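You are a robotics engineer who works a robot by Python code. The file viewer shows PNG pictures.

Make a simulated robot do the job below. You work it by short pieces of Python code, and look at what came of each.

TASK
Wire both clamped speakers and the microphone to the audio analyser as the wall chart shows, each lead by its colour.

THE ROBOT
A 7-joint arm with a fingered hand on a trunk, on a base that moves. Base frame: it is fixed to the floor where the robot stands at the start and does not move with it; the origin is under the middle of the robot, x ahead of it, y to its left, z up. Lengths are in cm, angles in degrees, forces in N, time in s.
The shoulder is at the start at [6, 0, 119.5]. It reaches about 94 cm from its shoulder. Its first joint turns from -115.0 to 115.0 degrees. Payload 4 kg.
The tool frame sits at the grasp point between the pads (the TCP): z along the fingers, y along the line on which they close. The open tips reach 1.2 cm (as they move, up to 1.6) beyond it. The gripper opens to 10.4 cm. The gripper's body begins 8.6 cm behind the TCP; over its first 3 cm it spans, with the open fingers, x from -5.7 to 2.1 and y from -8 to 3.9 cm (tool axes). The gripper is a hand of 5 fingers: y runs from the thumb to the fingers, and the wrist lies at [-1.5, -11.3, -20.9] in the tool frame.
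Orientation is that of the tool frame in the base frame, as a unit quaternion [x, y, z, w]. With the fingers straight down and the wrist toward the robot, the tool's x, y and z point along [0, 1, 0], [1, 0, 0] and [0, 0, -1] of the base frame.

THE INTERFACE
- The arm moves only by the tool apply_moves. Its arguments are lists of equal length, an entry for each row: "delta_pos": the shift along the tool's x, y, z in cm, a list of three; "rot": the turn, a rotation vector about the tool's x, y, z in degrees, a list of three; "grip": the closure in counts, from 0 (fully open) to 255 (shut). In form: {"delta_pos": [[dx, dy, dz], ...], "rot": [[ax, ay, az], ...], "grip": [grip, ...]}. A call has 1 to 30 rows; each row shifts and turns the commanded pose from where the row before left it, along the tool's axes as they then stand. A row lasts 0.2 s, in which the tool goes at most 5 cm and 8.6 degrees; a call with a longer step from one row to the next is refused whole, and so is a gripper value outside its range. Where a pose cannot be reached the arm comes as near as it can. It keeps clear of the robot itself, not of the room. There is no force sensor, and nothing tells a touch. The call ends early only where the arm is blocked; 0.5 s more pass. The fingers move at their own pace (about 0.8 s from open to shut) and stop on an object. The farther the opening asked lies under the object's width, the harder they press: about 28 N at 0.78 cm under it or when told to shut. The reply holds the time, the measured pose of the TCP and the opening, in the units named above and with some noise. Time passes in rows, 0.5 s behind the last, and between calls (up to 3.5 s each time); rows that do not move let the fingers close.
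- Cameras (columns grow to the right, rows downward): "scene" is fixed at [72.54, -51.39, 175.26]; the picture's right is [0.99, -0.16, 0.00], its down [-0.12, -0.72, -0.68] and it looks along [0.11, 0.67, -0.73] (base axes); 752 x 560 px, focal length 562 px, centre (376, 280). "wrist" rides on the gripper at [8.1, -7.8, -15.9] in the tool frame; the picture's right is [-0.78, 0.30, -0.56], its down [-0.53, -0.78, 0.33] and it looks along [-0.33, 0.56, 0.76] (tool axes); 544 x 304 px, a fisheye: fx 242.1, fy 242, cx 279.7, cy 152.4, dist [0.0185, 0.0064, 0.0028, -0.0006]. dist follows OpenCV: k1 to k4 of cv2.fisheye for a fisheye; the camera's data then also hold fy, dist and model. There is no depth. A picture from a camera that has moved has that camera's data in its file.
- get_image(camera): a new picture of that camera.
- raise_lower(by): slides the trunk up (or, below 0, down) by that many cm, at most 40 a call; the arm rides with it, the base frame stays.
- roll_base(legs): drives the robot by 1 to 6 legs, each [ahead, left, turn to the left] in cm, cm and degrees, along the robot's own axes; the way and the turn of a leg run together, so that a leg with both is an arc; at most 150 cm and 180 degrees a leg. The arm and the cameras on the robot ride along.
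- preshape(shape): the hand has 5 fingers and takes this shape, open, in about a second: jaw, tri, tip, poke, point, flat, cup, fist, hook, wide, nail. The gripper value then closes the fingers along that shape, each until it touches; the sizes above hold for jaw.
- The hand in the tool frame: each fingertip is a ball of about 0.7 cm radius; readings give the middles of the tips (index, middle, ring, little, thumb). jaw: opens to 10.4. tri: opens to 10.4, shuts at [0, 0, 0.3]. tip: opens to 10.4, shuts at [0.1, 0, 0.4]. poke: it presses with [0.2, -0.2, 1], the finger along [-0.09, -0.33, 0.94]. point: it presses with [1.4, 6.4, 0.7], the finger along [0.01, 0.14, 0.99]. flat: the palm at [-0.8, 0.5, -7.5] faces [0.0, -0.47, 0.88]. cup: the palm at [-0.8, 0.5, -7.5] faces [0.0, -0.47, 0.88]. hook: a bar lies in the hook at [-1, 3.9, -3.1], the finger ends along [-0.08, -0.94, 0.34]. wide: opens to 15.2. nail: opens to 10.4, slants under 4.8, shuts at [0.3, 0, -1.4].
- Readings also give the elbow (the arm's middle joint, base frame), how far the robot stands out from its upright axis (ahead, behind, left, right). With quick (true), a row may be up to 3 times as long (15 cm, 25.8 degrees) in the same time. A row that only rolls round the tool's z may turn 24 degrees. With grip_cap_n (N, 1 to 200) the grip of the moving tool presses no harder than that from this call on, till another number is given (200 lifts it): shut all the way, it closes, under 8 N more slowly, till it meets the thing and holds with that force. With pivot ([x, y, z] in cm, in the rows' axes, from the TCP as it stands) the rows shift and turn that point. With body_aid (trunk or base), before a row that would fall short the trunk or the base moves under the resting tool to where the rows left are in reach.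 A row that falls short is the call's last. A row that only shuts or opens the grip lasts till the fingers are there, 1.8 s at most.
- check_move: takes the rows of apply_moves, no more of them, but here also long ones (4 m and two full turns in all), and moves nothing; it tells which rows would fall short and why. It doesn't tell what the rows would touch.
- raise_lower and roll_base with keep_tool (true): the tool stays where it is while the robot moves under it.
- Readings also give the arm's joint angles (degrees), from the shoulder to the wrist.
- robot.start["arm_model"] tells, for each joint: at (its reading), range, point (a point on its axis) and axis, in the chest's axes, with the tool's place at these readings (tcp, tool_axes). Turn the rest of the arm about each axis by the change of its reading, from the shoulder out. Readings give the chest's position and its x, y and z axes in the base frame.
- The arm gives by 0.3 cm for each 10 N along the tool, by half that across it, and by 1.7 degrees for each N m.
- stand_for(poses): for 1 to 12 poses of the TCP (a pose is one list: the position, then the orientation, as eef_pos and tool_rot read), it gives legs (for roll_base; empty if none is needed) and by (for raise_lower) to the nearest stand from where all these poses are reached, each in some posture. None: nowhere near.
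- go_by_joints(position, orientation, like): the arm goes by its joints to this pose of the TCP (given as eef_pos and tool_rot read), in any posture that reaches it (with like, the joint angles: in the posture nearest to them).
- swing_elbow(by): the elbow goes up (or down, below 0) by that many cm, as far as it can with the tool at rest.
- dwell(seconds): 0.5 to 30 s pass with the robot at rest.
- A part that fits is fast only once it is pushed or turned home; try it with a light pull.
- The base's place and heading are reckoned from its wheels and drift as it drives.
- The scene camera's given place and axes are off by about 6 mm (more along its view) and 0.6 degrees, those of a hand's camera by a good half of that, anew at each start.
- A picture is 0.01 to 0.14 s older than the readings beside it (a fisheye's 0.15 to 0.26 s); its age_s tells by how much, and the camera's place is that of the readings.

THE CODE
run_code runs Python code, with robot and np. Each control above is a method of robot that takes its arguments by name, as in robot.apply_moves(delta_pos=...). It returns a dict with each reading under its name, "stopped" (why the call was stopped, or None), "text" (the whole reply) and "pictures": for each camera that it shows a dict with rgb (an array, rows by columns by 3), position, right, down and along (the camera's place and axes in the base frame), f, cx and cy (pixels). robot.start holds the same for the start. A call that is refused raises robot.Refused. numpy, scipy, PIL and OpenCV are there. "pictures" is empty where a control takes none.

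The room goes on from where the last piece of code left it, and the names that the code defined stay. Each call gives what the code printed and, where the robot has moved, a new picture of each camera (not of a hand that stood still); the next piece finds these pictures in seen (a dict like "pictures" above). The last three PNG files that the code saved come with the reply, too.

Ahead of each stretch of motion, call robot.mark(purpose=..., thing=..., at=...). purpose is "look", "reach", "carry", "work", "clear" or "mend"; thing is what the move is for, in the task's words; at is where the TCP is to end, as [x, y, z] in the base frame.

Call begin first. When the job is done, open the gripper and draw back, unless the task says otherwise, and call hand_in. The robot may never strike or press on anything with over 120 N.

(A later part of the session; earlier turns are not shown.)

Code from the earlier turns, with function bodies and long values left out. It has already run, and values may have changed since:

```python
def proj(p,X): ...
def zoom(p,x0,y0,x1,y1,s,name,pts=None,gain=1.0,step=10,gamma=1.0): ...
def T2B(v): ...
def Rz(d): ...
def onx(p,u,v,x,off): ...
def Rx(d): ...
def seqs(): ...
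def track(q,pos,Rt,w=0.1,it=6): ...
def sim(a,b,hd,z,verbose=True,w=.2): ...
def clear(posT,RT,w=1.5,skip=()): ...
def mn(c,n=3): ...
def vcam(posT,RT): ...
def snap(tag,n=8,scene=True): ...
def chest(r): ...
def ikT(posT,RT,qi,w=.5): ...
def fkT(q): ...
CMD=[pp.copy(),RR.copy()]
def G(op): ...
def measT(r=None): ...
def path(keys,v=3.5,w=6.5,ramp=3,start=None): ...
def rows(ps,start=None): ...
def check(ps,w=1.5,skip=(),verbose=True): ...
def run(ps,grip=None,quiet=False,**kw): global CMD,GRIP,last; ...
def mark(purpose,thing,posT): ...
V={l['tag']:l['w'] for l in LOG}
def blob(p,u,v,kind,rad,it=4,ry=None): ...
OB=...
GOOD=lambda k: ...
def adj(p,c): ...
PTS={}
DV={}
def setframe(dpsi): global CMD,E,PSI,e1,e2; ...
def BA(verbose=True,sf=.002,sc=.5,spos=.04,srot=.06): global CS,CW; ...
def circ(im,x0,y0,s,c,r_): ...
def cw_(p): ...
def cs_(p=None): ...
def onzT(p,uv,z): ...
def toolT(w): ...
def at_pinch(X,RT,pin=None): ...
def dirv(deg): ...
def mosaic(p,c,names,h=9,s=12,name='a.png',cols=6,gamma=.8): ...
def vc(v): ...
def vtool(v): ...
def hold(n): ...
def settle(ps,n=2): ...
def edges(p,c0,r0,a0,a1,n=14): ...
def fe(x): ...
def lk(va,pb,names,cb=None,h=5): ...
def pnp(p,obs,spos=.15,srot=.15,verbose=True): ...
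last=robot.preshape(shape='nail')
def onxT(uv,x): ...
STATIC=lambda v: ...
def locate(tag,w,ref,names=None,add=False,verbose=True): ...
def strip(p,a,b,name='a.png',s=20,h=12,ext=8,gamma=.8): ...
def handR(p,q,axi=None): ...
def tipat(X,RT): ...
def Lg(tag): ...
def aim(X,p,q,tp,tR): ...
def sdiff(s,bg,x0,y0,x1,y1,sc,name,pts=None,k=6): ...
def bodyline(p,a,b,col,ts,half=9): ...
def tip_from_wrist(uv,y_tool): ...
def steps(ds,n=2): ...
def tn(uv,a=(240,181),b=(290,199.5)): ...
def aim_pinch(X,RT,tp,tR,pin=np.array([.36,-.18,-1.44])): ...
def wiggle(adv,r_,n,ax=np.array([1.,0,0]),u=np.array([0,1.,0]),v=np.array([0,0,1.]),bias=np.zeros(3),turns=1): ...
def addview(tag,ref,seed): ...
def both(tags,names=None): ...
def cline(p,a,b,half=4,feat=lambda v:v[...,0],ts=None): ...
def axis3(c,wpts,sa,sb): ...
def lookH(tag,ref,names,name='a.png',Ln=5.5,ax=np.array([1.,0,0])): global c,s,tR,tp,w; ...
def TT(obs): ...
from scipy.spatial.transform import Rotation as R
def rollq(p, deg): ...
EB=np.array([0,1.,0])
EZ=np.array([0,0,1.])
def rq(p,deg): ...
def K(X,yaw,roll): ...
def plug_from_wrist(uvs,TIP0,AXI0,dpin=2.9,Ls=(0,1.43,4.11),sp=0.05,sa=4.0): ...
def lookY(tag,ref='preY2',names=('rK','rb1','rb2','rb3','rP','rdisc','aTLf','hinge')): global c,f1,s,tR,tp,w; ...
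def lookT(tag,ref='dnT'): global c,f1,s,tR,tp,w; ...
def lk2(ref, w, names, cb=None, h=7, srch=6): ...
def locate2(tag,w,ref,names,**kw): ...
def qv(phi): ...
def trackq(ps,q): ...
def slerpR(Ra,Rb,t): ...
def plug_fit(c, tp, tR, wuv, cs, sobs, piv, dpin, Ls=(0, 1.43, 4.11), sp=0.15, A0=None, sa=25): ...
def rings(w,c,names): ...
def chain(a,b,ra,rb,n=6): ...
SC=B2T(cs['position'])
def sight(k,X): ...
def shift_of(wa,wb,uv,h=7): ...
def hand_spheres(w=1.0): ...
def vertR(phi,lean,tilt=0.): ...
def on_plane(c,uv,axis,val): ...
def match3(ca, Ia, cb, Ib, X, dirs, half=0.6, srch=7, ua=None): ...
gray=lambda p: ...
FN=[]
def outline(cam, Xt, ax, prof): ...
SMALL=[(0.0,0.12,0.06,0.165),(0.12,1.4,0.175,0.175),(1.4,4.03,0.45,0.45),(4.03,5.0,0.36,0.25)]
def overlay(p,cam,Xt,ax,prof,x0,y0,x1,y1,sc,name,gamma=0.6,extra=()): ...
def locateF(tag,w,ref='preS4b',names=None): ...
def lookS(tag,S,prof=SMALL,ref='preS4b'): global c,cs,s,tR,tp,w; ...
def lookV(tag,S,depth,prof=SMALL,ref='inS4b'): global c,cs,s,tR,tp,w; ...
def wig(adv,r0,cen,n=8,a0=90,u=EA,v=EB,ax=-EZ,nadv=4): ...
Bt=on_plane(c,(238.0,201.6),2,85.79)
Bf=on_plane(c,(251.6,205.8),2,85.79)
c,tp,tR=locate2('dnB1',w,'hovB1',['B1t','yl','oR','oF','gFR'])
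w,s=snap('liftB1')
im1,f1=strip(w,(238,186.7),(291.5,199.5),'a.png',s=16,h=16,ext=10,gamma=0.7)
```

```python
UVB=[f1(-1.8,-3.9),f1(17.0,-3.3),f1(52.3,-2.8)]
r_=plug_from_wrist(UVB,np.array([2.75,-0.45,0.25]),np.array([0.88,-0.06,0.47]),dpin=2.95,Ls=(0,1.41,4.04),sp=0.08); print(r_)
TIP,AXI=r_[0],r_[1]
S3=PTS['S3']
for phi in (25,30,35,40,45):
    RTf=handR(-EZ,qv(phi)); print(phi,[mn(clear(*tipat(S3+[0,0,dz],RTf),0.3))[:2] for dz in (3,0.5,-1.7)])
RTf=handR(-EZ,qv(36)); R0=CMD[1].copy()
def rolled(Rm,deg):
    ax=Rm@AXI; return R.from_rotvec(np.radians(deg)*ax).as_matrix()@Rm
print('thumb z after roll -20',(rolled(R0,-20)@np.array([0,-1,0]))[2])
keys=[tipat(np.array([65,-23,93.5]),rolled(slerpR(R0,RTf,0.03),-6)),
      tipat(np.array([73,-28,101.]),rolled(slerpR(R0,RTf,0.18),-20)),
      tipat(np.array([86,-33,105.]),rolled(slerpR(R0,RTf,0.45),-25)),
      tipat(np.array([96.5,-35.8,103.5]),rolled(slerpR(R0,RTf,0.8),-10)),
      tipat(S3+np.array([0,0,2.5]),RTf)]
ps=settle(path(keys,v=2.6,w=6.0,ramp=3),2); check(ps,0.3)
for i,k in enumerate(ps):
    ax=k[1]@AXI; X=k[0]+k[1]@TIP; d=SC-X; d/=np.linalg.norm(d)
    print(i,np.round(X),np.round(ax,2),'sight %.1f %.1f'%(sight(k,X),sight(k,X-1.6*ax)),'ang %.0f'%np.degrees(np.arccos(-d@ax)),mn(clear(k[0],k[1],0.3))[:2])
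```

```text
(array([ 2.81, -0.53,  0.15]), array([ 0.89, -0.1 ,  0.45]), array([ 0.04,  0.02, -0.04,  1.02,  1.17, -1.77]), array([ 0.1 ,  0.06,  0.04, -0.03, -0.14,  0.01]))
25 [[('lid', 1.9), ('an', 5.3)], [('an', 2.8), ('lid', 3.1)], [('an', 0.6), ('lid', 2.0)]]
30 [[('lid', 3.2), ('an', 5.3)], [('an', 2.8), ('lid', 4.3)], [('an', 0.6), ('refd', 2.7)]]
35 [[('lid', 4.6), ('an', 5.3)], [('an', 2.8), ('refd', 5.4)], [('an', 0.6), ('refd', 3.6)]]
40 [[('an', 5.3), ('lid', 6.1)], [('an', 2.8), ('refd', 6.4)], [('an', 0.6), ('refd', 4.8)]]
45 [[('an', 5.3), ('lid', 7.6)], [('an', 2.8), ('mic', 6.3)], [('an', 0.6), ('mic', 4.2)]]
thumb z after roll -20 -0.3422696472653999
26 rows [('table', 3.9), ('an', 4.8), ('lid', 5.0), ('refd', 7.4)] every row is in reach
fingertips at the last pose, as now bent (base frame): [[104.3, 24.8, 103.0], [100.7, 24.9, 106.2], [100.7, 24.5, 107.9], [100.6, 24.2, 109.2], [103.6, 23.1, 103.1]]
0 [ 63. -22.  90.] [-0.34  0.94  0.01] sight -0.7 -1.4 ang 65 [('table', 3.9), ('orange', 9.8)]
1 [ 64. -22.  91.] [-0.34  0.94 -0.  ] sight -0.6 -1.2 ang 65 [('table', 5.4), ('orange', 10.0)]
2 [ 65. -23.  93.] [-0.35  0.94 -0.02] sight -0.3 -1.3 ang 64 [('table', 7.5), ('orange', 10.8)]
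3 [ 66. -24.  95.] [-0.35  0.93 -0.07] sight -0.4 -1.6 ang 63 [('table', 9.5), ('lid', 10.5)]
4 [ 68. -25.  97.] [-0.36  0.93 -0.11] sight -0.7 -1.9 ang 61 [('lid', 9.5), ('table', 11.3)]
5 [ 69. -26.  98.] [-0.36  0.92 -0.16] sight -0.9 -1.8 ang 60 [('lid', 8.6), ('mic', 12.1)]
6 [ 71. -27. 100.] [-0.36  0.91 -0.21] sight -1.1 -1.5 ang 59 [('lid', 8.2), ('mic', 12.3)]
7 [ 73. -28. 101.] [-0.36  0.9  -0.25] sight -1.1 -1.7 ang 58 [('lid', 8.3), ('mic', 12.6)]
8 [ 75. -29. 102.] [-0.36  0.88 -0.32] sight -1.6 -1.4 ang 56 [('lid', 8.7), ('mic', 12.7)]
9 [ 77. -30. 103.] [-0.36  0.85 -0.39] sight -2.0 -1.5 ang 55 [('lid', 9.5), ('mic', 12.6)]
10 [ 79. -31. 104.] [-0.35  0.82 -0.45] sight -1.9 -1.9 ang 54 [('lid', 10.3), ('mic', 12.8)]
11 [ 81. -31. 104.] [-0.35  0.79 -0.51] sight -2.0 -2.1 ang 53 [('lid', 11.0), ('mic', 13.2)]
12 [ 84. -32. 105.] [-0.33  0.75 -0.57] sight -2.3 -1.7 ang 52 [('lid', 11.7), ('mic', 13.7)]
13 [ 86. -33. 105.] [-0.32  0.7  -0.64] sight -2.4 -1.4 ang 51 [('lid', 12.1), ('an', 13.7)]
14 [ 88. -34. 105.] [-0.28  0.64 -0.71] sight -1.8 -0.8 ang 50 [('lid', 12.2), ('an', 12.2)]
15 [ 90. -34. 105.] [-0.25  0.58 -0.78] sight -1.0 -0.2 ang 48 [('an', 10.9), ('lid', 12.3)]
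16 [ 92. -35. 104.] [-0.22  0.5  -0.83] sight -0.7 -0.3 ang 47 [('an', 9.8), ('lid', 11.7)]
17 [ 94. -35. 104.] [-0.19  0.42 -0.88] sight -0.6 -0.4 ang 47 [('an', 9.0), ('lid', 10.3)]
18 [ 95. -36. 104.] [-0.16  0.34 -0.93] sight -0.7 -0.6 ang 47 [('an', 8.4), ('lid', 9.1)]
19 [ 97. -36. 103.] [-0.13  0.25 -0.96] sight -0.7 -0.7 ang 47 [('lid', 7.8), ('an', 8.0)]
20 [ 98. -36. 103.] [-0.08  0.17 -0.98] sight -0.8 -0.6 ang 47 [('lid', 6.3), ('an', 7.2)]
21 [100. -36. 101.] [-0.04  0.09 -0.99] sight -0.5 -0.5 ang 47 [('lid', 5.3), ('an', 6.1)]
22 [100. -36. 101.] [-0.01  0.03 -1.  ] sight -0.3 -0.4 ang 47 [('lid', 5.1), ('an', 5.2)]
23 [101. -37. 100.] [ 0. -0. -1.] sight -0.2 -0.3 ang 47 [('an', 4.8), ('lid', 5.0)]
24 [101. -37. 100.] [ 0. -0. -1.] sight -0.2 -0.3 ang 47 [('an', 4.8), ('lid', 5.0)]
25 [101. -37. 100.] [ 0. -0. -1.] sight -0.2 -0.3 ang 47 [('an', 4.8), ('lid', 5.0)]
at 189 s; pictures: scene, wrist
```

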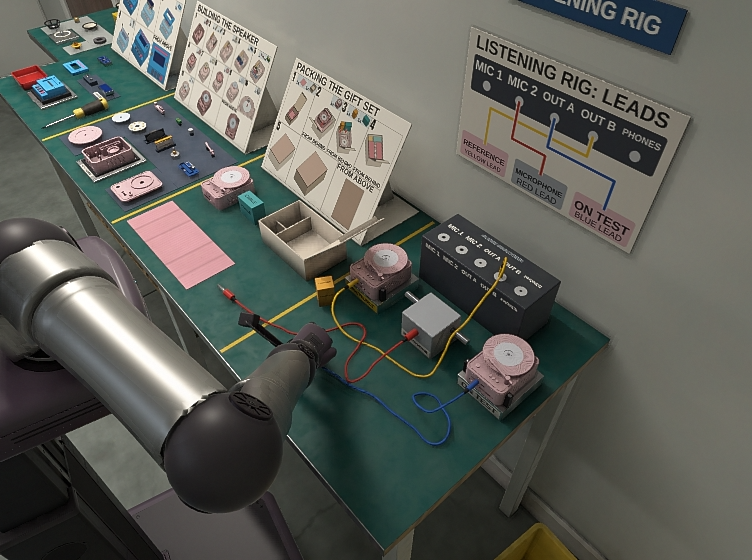

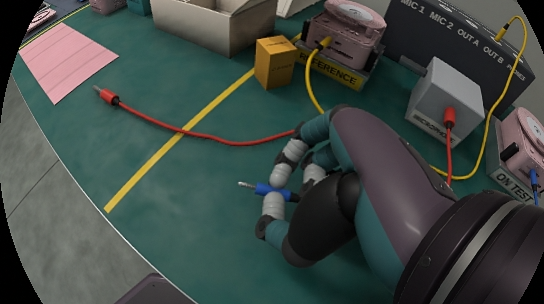

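```python
def vR(phi,tilt=0.,pitch=0.):
    RT_=handR(-EZ,qv(phi)); y=np.cross(-qv(phi),-EZ)
    return R.from_rotvec(np.radians(tilt)*qv(phi)).as_matrix()@R.from_rotvec(np.radians(pitch)*y).as_matrix()@RT_
for phi in (24,27,30,34):
    row=[]
    for tilt,pitch in ((0,0),(5,0),(8,0),(5,-4),(5,4)):
        RT_=vR(phi,tilt,pitch); k=tipat(S3+[0,0,2.0],RT_); X=k[0]+k[1]@TIP; ax=k[1]@AXI
        row.append('t%d p%d: %.1f/%.1f lid %.1f %.1f'%(tilt,pitch,sight(k,X),sight(k,X-1.0*ax),clear(k[0],k[1],0.3)['lid'],clear(k[0]-[0,0,3.5],k[1],0.3)['lid']))
    print(phi,' | '.join(row))
print(vR(27,0,4)@AXI, qv(27))
```

```text
24 t0 p0: 0.3/0.1 lid 2.2 1.8 | t5 p0: 0.4/0.1 lid 1.7 2.0 | t8 p0: 0.4/0.1 lid 1.4 2.2 | t5 p-4: 0.5/0.2 lid 2.0 0.7 | t5 p4: 0.2/0.0 lid 1.5 3.0
27 t0 p0: 0.2/-0.0 lid 2.8 2.7 | t5 p0: 0.2/0.0 lid 2.4 2.7 | t8 p0: 0.3/0.1 lid 2.2 2.8 | t5 p-4: 0.4/0.1 lid 2.7 1.5 | t5 p4: 0.1/-0.1 lid 2.3 3.6
30 t0 p0: 0.0/-0.1 lid 3.6 3.6 | t5 p0: 0.1/-0.1 lid 3.1 3.5 | t8 p0: 0.2/-0.0 lid 2.9 3.5 | t5 p-4: 0.3/0.0 lid 3.5 2.4 | t5 p4: -0.1/-0.2 lid 3.1 4.4
34 t0 p0: -0.1/-0.2 lid 4.6 4.8 | t5 p0: -0.1/-0.2 lid 4.2 4.6 | t8 p0: -0.0/-0.2 lid 4.0 4.5 | t5 p-4: 0.1/-0.1 lid 4.5 3.6 | t5 p4: -0.3/-0.3 lid 4.2 5.3
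[-0.03  0.06 -1.  ] [-0.45  0.89  0.  ]
at 189 s; pictures: none, as the robot has not moved
```

```python
RTf=vR(26)
keys=[tipat(np.array([65,-23,93.5]),rolled(slerpR(R0,RTf,0.03),-6)),
      tipat(np.array([73,-28.5,101.]),rolled(slerpR(R0,RTf,0.18),-20)),
      tipat(np.array([86,-34,105.]),rolled(slerpR(R0,RTf,0.45),-25)),
      tipat(np.array([96.5,-36.8,104.]),rolled(slerpR(R0,RTf,0.8),-10)),
      tipat(S3+np.array([0,0,3.0]),RTf)]
ps=settle(path(keys,v=2.4,w=5.5,ramp=3),2); check(ps,0.3)
print([round(float(clear(k[0],k[1],0.3)['lid']),1) for k in ps])
mark('carry','blue lead, free plug, to OUT A',ps[-1][0])
run(ps,255)
w,s=snap('preS3a')
im1,f1=strip(w,(238,186.7),(291.5,199.5),'a.png',s=14,h=24,ext=12,gamma=0.7)
zoom(s,462,222,506,272,20,'b.png',gamma=0.6,step=5)
```

```text
29 rows [('lid', 2.2), ('table', 3.8), ('an', 5.3), ('refd', 7.0)] every row is in reach
fingertips at the last pose, as now bent (base frame): [[104.5, 24.8, 103.5], [101.0, 25.5, 106.7], [100.9, 25.1, 108.4], [100.8, 24.8, 109.7], [103.5, 23.2, 103.6]]
[13.7, 12.9, 11.8, 10.8, 10.0, 9.3, 8.7, 8.6, 8.9, 9.4, 10.1, 10.9, 11.6, 12.3, 12.9, 13.2, 13.3, 12.8, 11.4, 10.1, 8.9, 7.6, 6.0, 4.3, 2.9, 2.4, 2.2, 2.2, 2.2]
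t 195.9 at [101.37 -37.35 103.41] err [-0.    0.08  0.14] [-0.29 -0.21  0.11] open 0.16 tips [0.46, 0.69, -1.3] [0.5, -1.07, -1.55] q [21.1, 75.0, 38.6, 84.6, 14.6, -53.7, -113.0] trunk [34.26, -2.3, 129.42]
at 196 s; pictures: scene, wrist, a.png, b.png
```

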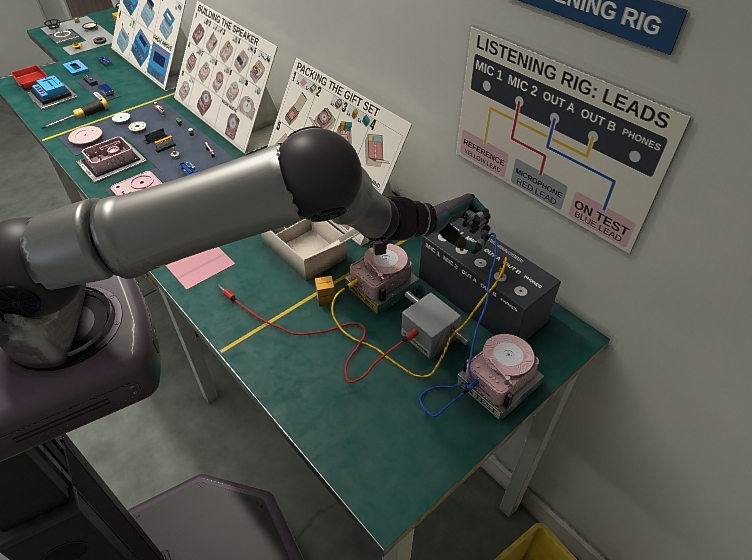

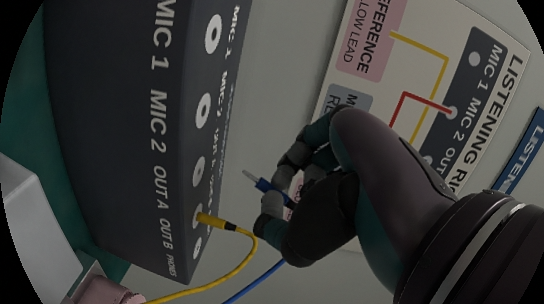

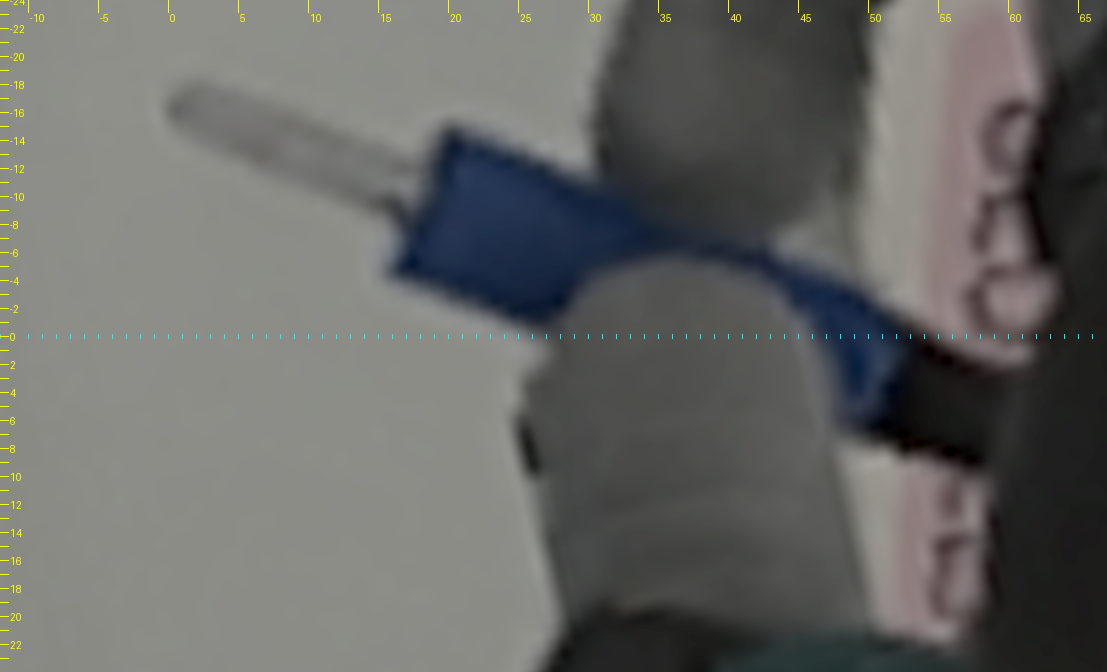

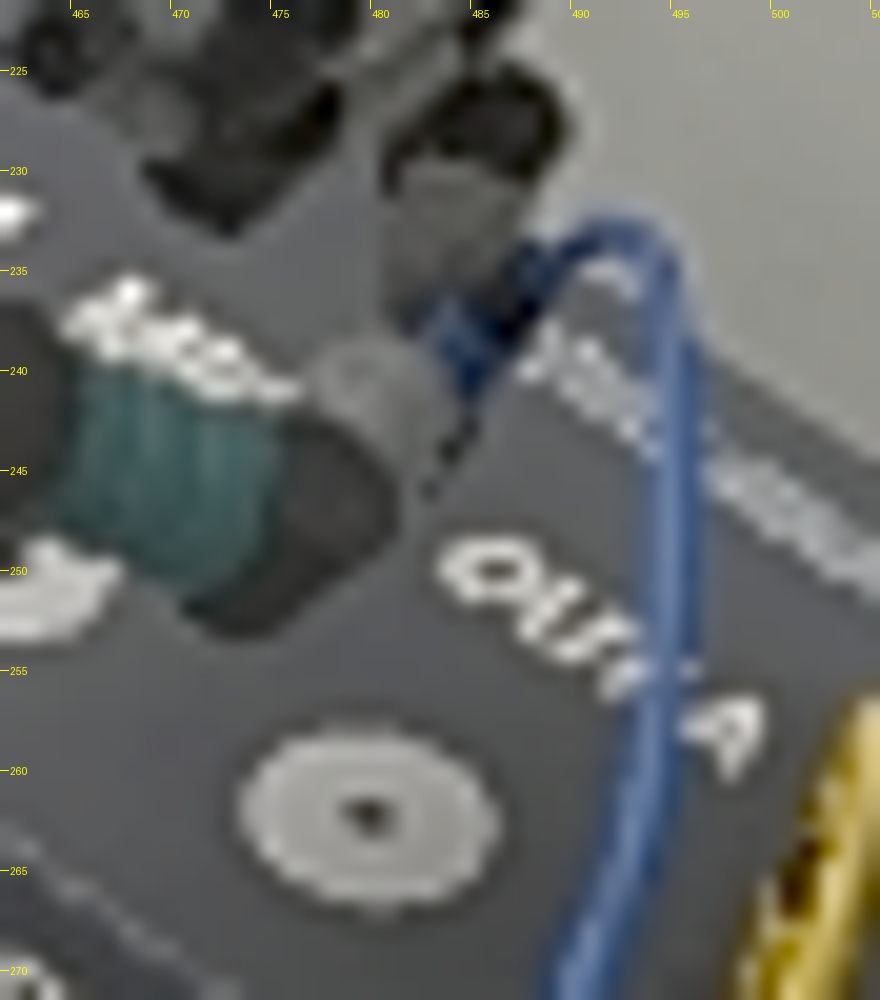

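```python
cw=cw_(w); cs=cs_(s)
ob=rings(w,cw,['S1','S2','S3'])
ca=vc('preS4a'); Ia=gray(V['preS4a']); Ib=gray(w)
for n in FN:
    m=match3(ca,Ia,cw,Ib,PTS[n],(EB,EZ),ua=OB['preS4a'][n])
    if m is not None: ob[n]=tuple(m[0])
V['preS3a']=w; OB['preS3a']=ob; DV['preS3a']=pnp(w,ob); c=vc('preS3a'); tp,tR=vtool('preS3a'); print(tp-CMD[0])
wp=[f1(-0.1,-16.9),f1(17.9,-9.7),f1(51.5,3.2)]
r_=plug_fit(c,tp,tR,wp,cs,[(4.03,(485.0,238.3),0.7),(5.0,(488.3,235.2),0.6)],np.array([0.22,-0.3,-1.15]),2.95,Ls=(0,1.4,4.03),sp=0.12,sa=40); print(r_)
r2=plug_fit(c,tp,tR,wp,cs,[],np.array([0.22,-0.3,-1.15]),2.95,Ls=(0,1.4,4.03),sp=0.1,sa=40); print(r2)
print('tip',tp+tR@r_[0]-S3,'axis',tR@r_[1])
overlay(s,cs,tp+tR@r_[0],tR@r_[1],SMALL,468,226,498,266,24,'b.png',extra=[S3])
overlay(w,c,tp+tR@r_[0],tR@r_[1],SMALL,230,158,305,218,14,'c.png')
```

```text
S1 [-1.97 -2.45] area 456 433
S2 [-2.04 -1.63] area 342 323
S3 [-2.01 -1.05] area 216 208
pnp 13 rms 0.1 [ 0.06  0.07  0.19  0.    0.13 -0.11] []
[ 0.07 -0.09  0.13]
(array([ 3.09,  0.12, -0.69]), array([0.96, 0.17, 0.2 ]), array([ 0.03, -0.08, -0.14, -5.65, 14.96, 14.31]), array([ 1.24,  0.85,  0.46,  0.3 , -2.12, -0.97,  0.92, -1.49, -1.81, -0.67,  0.23, -0.66, -1.17, -0.14,  0.37,  0.36]))
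(array([ 3.05,  0.2 , -0.55]), array([0.95, 0.2 , 0.26]), array([ 0.04, -0.08, -0.15, -6.52, 11.72, 15.47]), array([ 1.25,  0.96,  0.21,  0.03, -1.54, -1.02,  0.36, -0.8 , -1.54, -0.16,  0.29,  0.39]))
tip [0.27 0.96 3.3 ] axis [ 0.13  0.34 -0.93]
at 196 s; pictures: b.png, c.png
```

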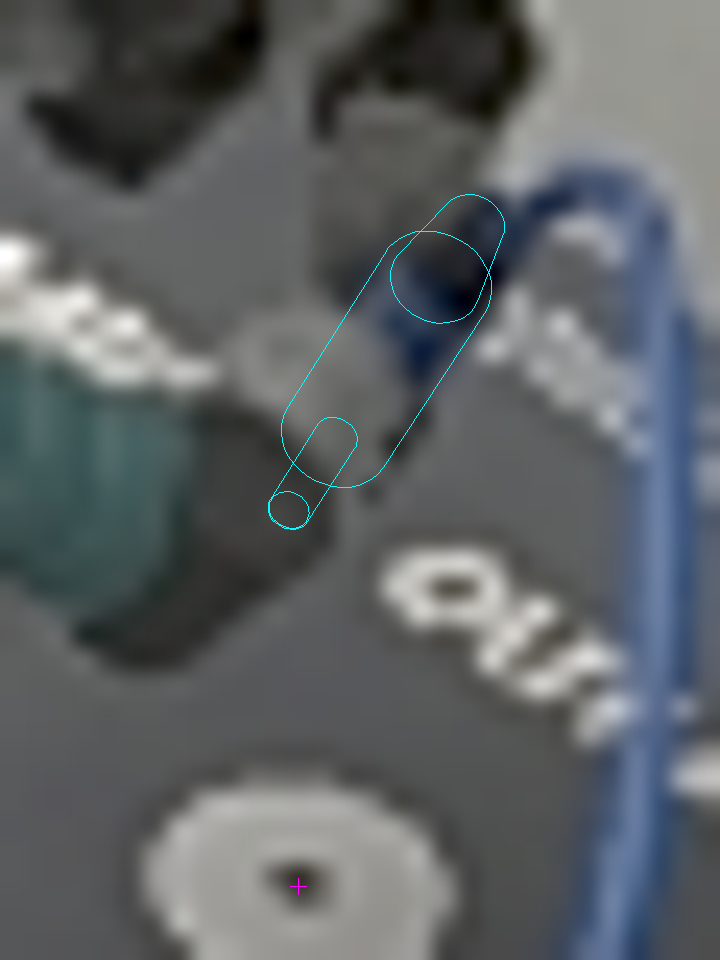

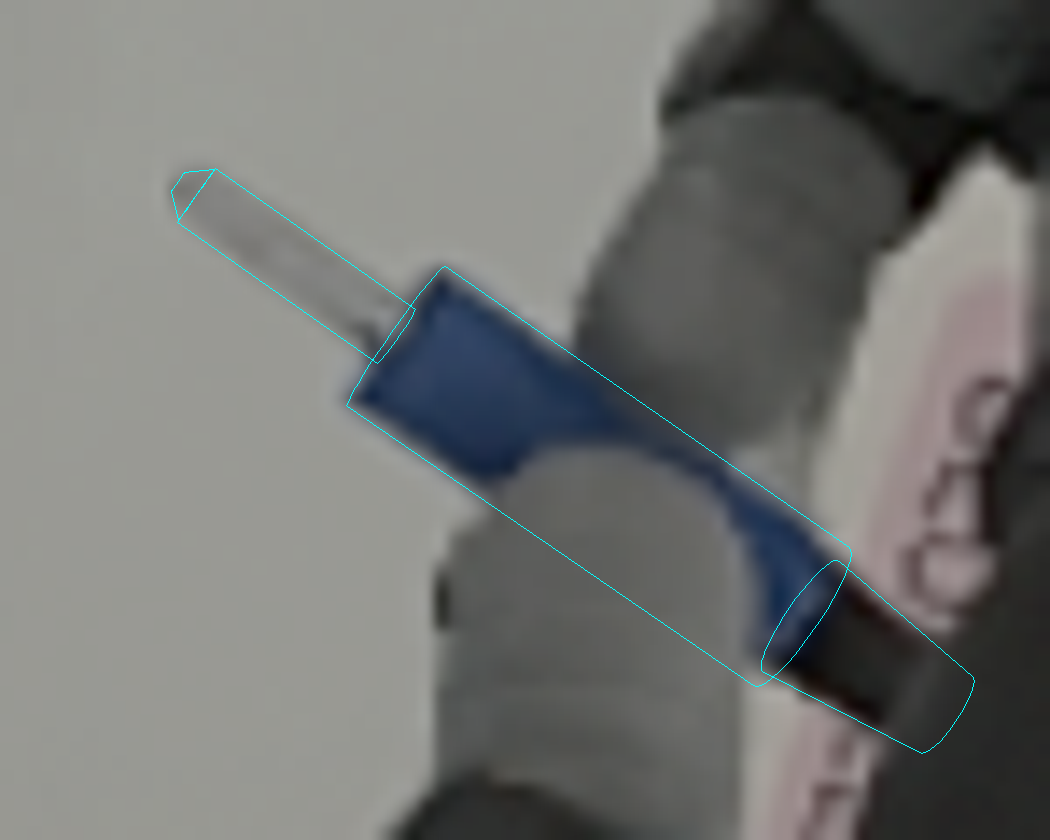

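```python
TIP=0.6*r_[0]+0.4*r2[0]; AXI=0.6*r_[1]+0.4*r2[1]; AXI/=np.linalg.norm(AXI); print(TIP,AXI)
for phi in (26,30,34,38,42):
    row=[]
    for tilt,pitch in ((0,0),(4,0),(0,4),(4,4)):
        RT_=vR(phi,tilt,pitch); k=tipat(S3+[0,0,1.0],RT_); X=k[0]+k[1]@TIP; ax=k[1]@AXI
        row.append('t%d p%d: %.1f/%.1f lid %.1f %.1f'%(tilt,pitch,sight(k,X),sight(k,X-1.0*ax),clear(k[0],k[1],0.3)['lid'],clear(k[0]-[0,0,1.8],k[1],0.3)['lid']))
    k=tipat(S3+[0,0,-0.5],vR(phi))
    print(phi,' | '.join(row),mn(clear(k[0],k[1],0.3)),'cam',np.round(k[0]+k[1]@np.array([8.1,-7.8,-15.9]),1))
```

```text
[ 3.07  0.15 -0.64] [0.96 0.18 0.22]
26 t0 p0: 0.2/-0.0 lid 1.0 -0.3 | t4 p0: 0.4/0.0 lid 1.3 -0.1 | t0 p4: 0.0/-0.2 lid 2.5 1.1 | t4 p4: 0.2/-0.1 lid 2.8 1.3 [('lid', -0.1), ('an', 1.0), ('refd', 2.0)] cam [ 86.3 -25.7  97.2]
30 t0 p0: 0.0/-0.2 lid 1.8 0.8 | t4 p0: 0.2/-0.1 lid 2.0 0.8 | t0 p4: -0.2/-0.3 lid 3.2 2.0 | t4 p4: 0.1/-0.3 lid 3.4 2.1 [('lid', 0.9), ('an', 1.0), ('refd', 2.6)] cam [ 85.6 -26.7  97.2]
34 t0 p0: -0.2/-0.3 lid 2.8 1.9 | t4 p0: 0.0/-0.3 lid 2.9 1.8 | t0 p4: -0.3/-0.5 lid 4.1 3.1 | t4 p4: -0.1/-0.4 lid 4.2 3.0 [('an', 1.0), ('lid', 2.0), ('refd', 3.5)] cam [ 85.  -27.8  97.2]
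38 t0 p0: -0.3/-0.5 lid 3.9 3.1 | t4 p0: -0.1/-0.5 lid 3.8 2.9 | t0 p4: -0.4/-0.7 lid 5.1 4.2 | t4 p4: -0.2/-0.6 lid 5.1 4.0 [('an', 1.0), ('lid', 3.2), ('mic', 4.2)] cam [ 84.4 -28.9  97.2]
42 t0 p0: -0.5/-0.7 lid 5.1 4.4 | t4 p0: -0.2/-0.7 lid 4.9 4.1 | t0 p4: -0.5/-0.8 lid 6.2 5.4 | t4 p4: -0.2/-0.8 lid 6.1 5.2 [('an', 1.0), ('mic', 3.6), ('lid', 4.5)] cam [ 83.9 -30.   97.2]
at 196 s; pictures: none, as the robot has not moved
```

```python
RT_=vR(29,6,1)
k=aim_pinch(S3+np.array([0,0,0.85]),RT_,tp,tR,pin=TIP)
X0=tp+tR@TIP
km=aim_pinch(S3+np.array([0.1,0.35,2.3]),slerpR(CMD[1],RT_,0.6),tp,tR,pin=TIP)
ps=settle(path([km,k],v=0.9,w=3.5,ramp=2),2); check(ps,0.3)
print(sight(k,k[0]+k[1]@TIP))
mark('carry','blue lead, free plug, to OUT A',k[0])
run(ps,255)
w,s=snap('preS3b'); c,tp,tR=locateF('preS3b',w,'preS3a'); cs=cs_(s)
print('tip',tp+tR@TIP-S3,'axis',tR@AXI)
overlay(s,cs,tp+tR@TIP,tR@AXI,SMALL,468,234,498,270,26,'b.png',extra=[S3])
overlay(w,c,tp+tR@TIP,tR@AXI,SMALL,220,150,305,218,12,'c.png',extra=[S3])
zoom(s,468,234,498,270,26,'a.png',gamma=0.6,step=2)
```

```text
11 rows [('an', 1.9), ('lid', 2.2), ('refd', 4.6), ('ref', 5.7)] every row is in reach
fingertips at the last pose, as now bent (base frame): [[104.8, 25.0, 100.9], [101.0, 26.8, 103.5], [101.0, 27.2, 105.3], [101.0, 27.4, 106.4], [103.7, 23.6, 101.4]]
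0.29757744273802933
t 198.4 at [101.59 -37.26 101.05] err [-0.19  0.07 -0.08] [-0.19 -0.13 -0.2 ] open 0.16 tips [0.46, 0.69, -1.3] [0.41, -1.16, -1.46] q [11.1, 75.1, 28.9, 79.0, 27.1, -51.8, -135.4] trunk [34.21, -2.28, 129.29]
pnp 10 rms 0.1 [ 0.05  0.    0.16  0.02  0.13 -0.14] []
tool-CMD [-0.06 -0.17  0.03]
tip [-0.13 -0.07  0.75] axis [-0.1  -0.03 -0.99]
at 199 s; pictures: scene, wrist, b.png, c.png, a.png
```

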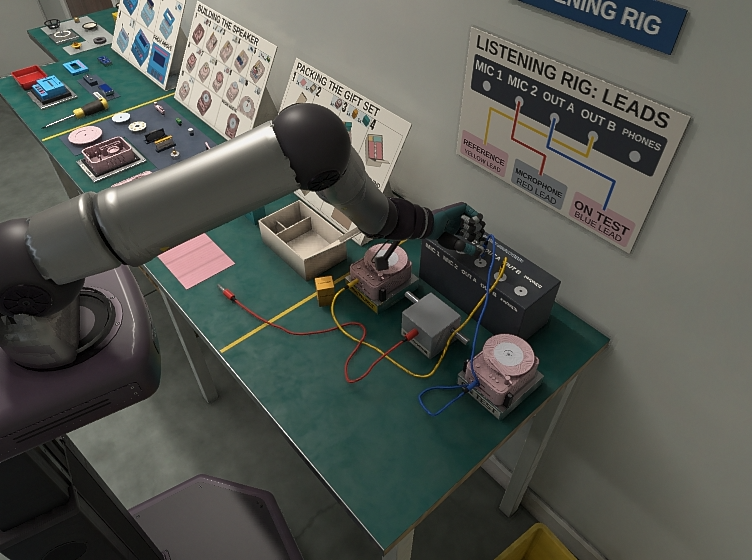

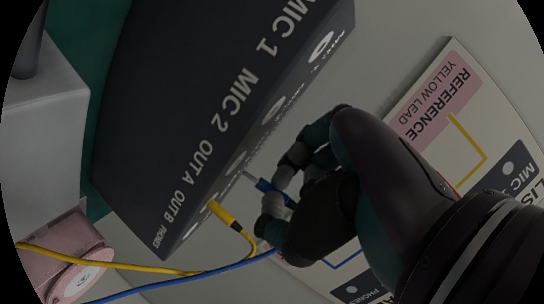

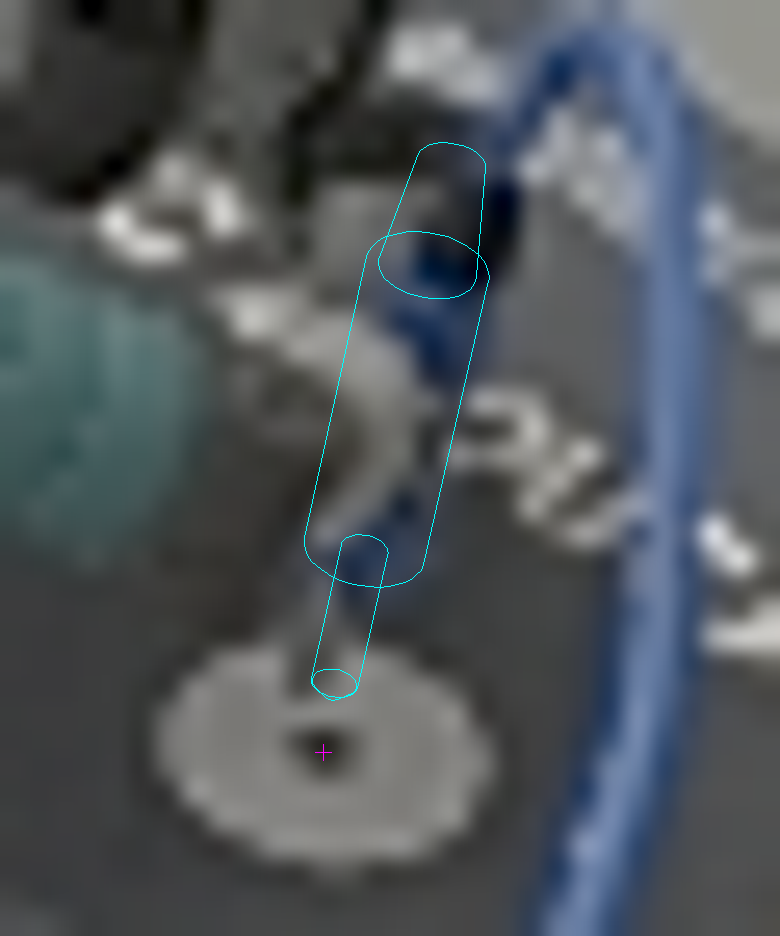

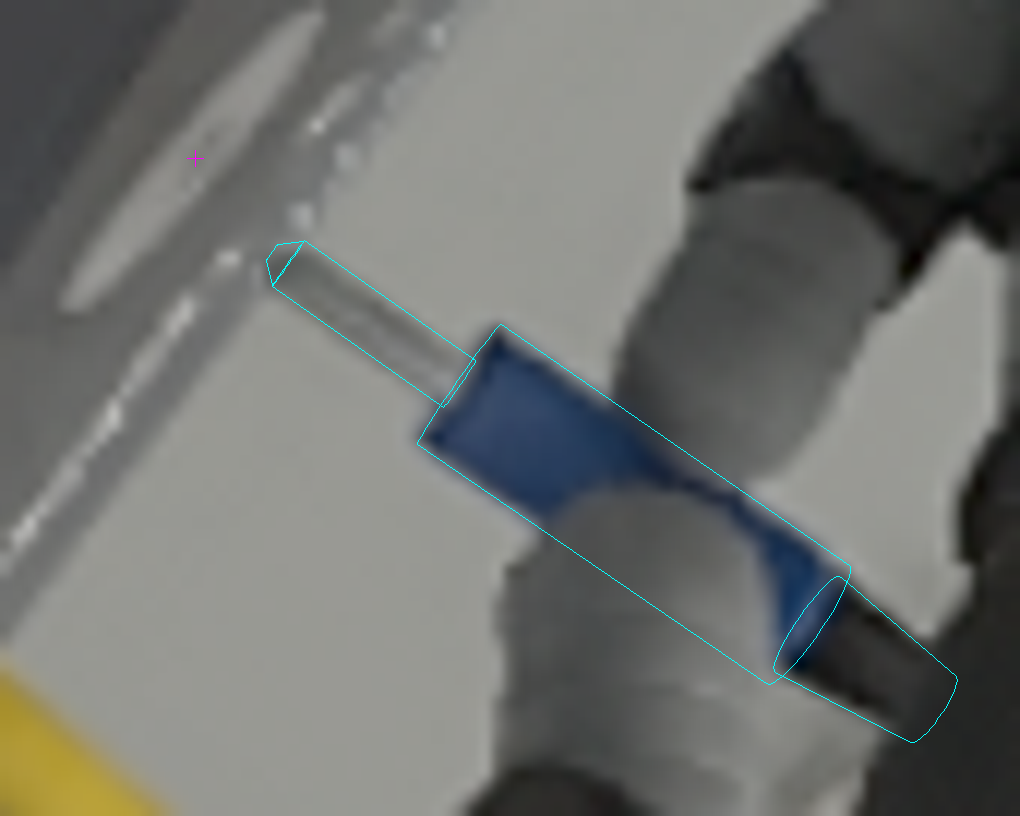

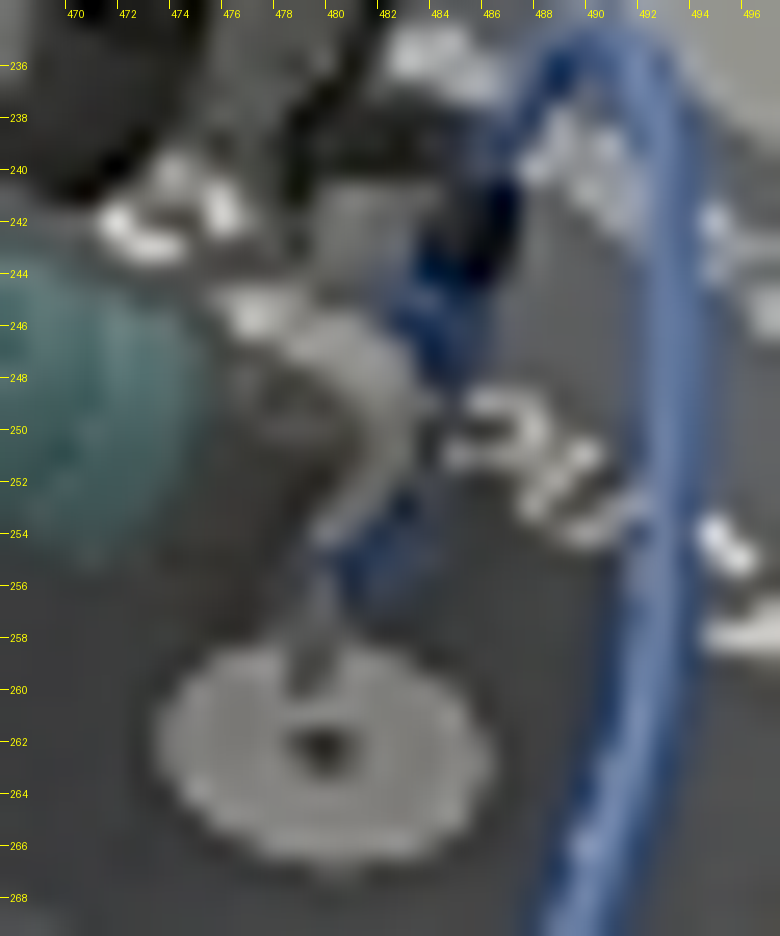

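```python
wp=[proj(c,T2B(tp+tR@(TIP-L*AXI)))+np.array(o) for L,o in ((0,(0.15,0.2)),(1.4,(0.1,0.1)),(4.03,(-0.2,-0.1)))]
r_=plug_fit(c,tp,tR,wp,cs,[(0.17,(479.35,259.2),0.25),(4.55,(485.9,242.3),0.6),(1.4,(481.2,254.9),0.8)],np.array([0.25,-0.35,-1.25]),2.95,Ls=(0,1.4,4.03),sp=0.2,sa=40); print(r_)
TIP,AXI=r_[0],r_[1]
print('tip',tp+tR@TIP-S3,'axis',tR@AXI)
overlay(s,cs,tp+tR@TIP,tR@AXI,SMALL,468,234,498,270,26,'b.png',extra=[S3])
for phi,tilt,pitch in ((32,2,4),(34,2,3),(36,2,2),(36,0,0),(38,0,2)):
    RT_=vR(phi,tilt,pitch); k=tipat(S3+[0,0,-0.4],RT_); print(phi,tilt,pitch,RT_@AXI,mn(clear(k[0],k[1],0.3)),np.degrees((R.from_matrix(CMD[1]).inv()*R.from_matrix(RT_)).magnitude()))
```

```text
(array([ 3.11,  0.05, -0.84]), array([0.98, 0.14, 0.14]), array([-0.03, -0.01,  0.01, -0.35,  5.14, -2.62]), array([ 0.24, -0.2 ,  0.5 ,  0.33, -0.52, -0.14,  0.1 ,  1.17, -0.48, -1.08, -0.13, -0.41, -0.15, -0.03,  0.05, -0.01,  0.13, -0.07]))
tip [-0.32  0.07  0.79] axis [-0.18  0.03 -0.98]
32 2 4 [-0.07  0.04 -1.  ] [('an', 1.1), ('lid', 1.5), ('refd', 3.0)] 8.331973988562419
34 2 3 [-0.06  0.02 -1.  ] [('an', 1.0), ('lid', 1.9), ('refd', 3.3)] 9.897855210272237
36 2 2 [-0.05  0.01 -1.  ] [('an', 1.0), ('lid', 2.3), ('mic', 3.7)] 11.714530969921324
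36 0 0 [ 0.  0. -1.] [('an', 1.0), ('lid', 2.0), ('mic', 3.0)] 13.837821870536407
38 0 2 [-0.02  0.03 -1.  ] [('an', 1.1), ('lid', 3.0), ('mic', 3.1)] 14.276565974656574
at 199 s; pictures: b.png
```

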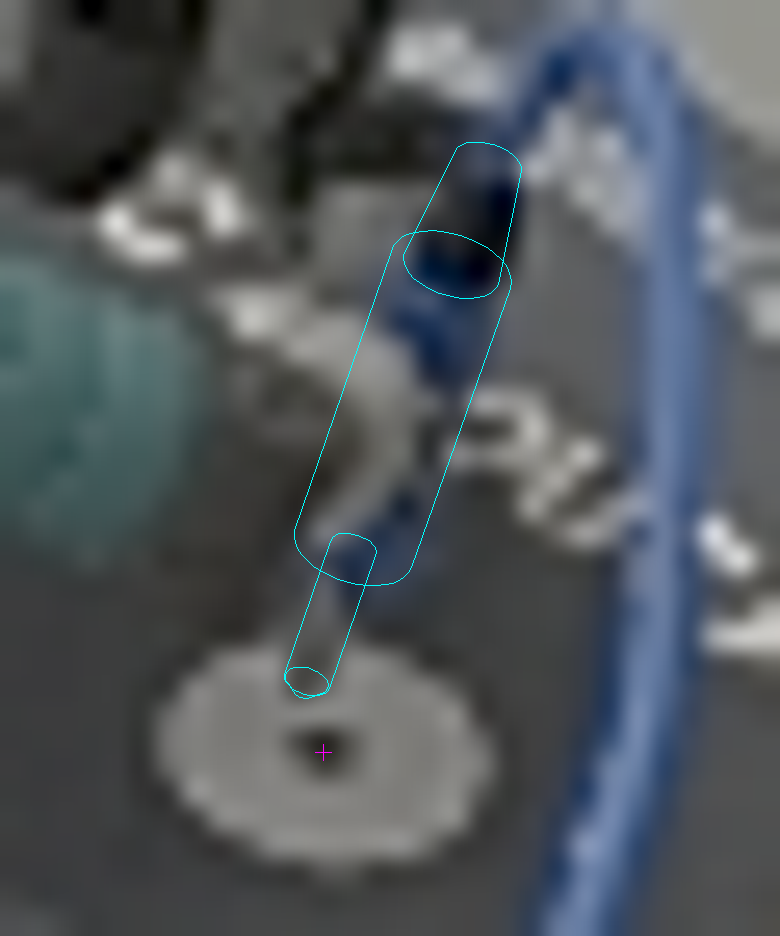

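```python
RT_=vR(33,2.5,4)
k=aim_pinch(S3+np.array([0,0,0.33]),RT_,tp,tR,pin=TIP)
ps=settle(path([k],v=0.5,w=2.8,ramp=1),2); print(len(ps))
run(ps,255)
def lookS2(tag,S,prof=SMALL,ref='preS3a'):
    global w,s,c,tp,tR,cs
    w,s=snap(tag); c,tp,tR=locateF(tag,w,ref); cs=cs_(s)
    print('tip-S',tp+tR@TIP-S,'axis',tR@AXI)
    u=proj(cs,T2B(S)).astype(int)
    overlay(s,cs,tp+tR@TIP,tR@AXI,prof,u[0]-11,u[1]-26,u[0]+17,u[1]+8,24,'b.png',extra=[S])
    overlay(w,c,tp+tR@TIP,tR@AXI,prof,220,150,305,218,12,'c.png',extra=[S])
lookS2('preS3c',S3)
```

```text
5
t 199.7 at [101.6  -37.29 100.92] err [-0.28  0.05  0.12] [-0.45  0.15 -0.04] open 0.16 tips [0.46, 0.69, -1.3] [0.41, -1.16, -1.46] q [14.0, 76.9, 28.7, 81.3, 12.3, -54.2, -125.0] trunk [34.21, -2.29, 129.29]
pnp 10 rms 0.12 [ 0.09  0.1   0.21  0.02  0.12 -0.13] []
tool-CMD [ 0.02 -0.09  0.13]
tip-S [0.07 0.06 0.43] axis [-0.08  0.03 -1.  ]
at 200 s; pictures: scene, wrist, b.png, c.png
```

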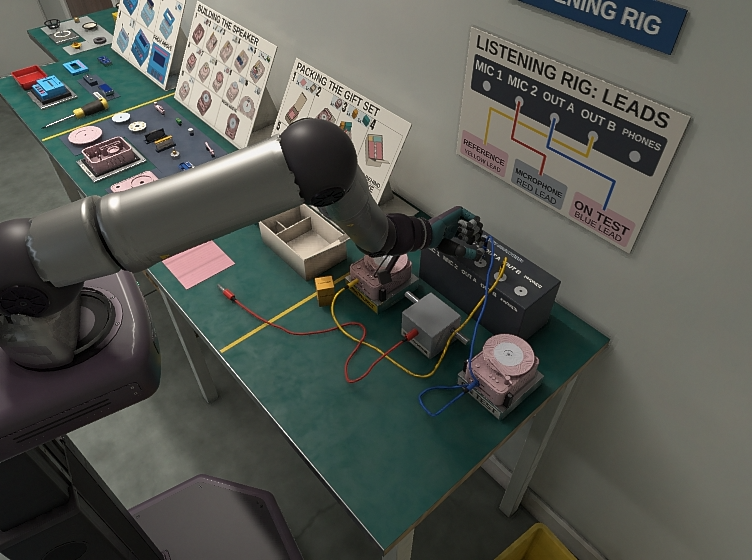

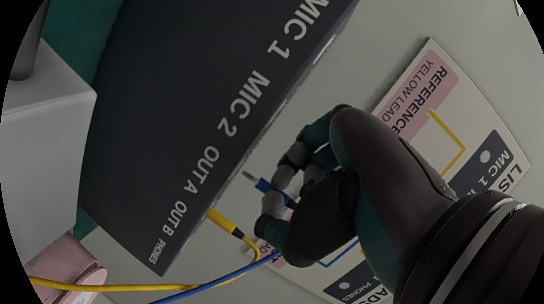

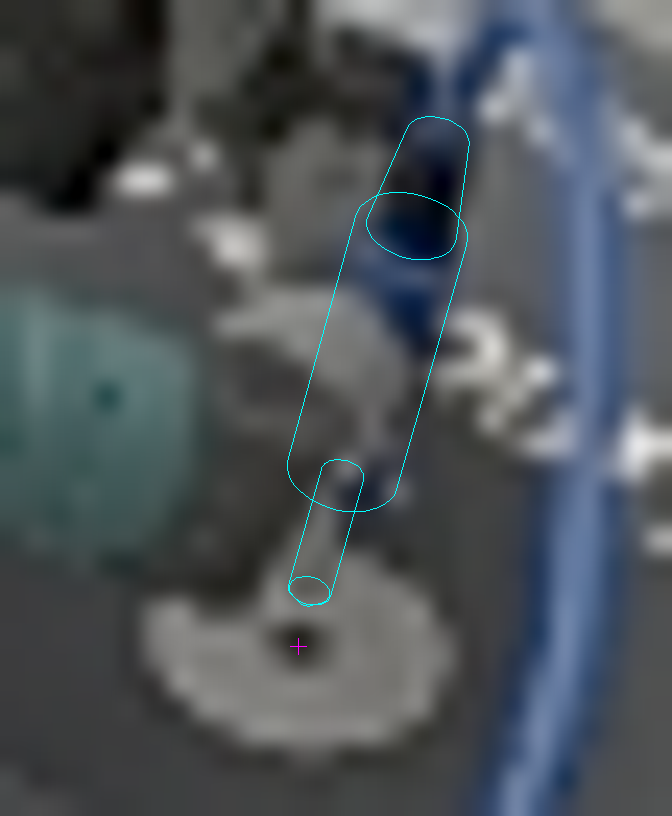

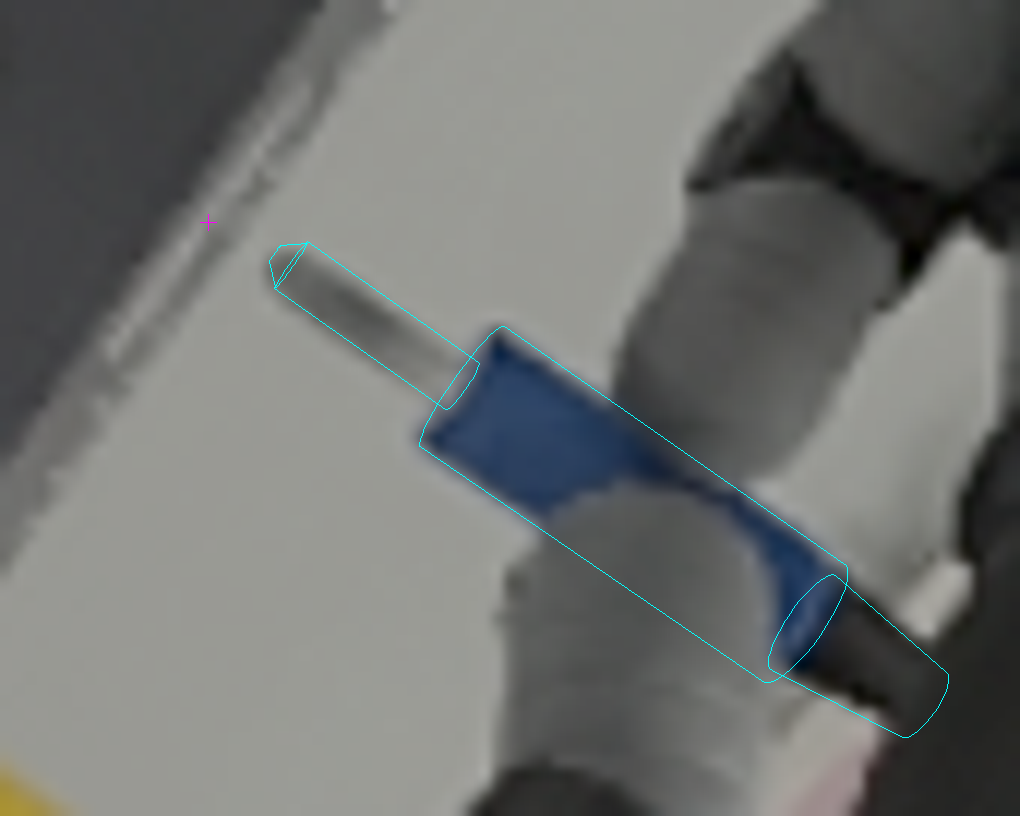

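```python
mark('work','blue lead plug into OUT A',CMD[0]-np.array([0,0,1.9]))
run(steps([(-0.06,-0.03,-0.2),(-0.01,0.0,-0.2),(-0.01,0.0,-0.2),(-0.02,0.0,-0.2)],2),255)
lookS2('inS3a',S3)
```

```text
t 201.6 at [101.59 -37.21 100.06] err [-0.19  0.15  0.06] [-0.45  0.15 -0.04] open 0.15 tips [0.46, 0.69, -1.3] [0.43, -0.99, -1.46] q [13.8, 78.0, 28.3, 80.7, 11.7, -54.6, -124.4] trunk [34.21, -2.28, 129.29]
pnp 10 rms 0.11 [-0.01  0.12  0.1  -0.01  0.08 -0.15] []
tool-CMD [ 0.03 -0.05  0.1 ]
tip-S [-0.01  0.08 -0.4 ] axis [-0.08  0.03 -1.  ]
at 202 s; pictures: scene, wrist, b.png, c.png
```

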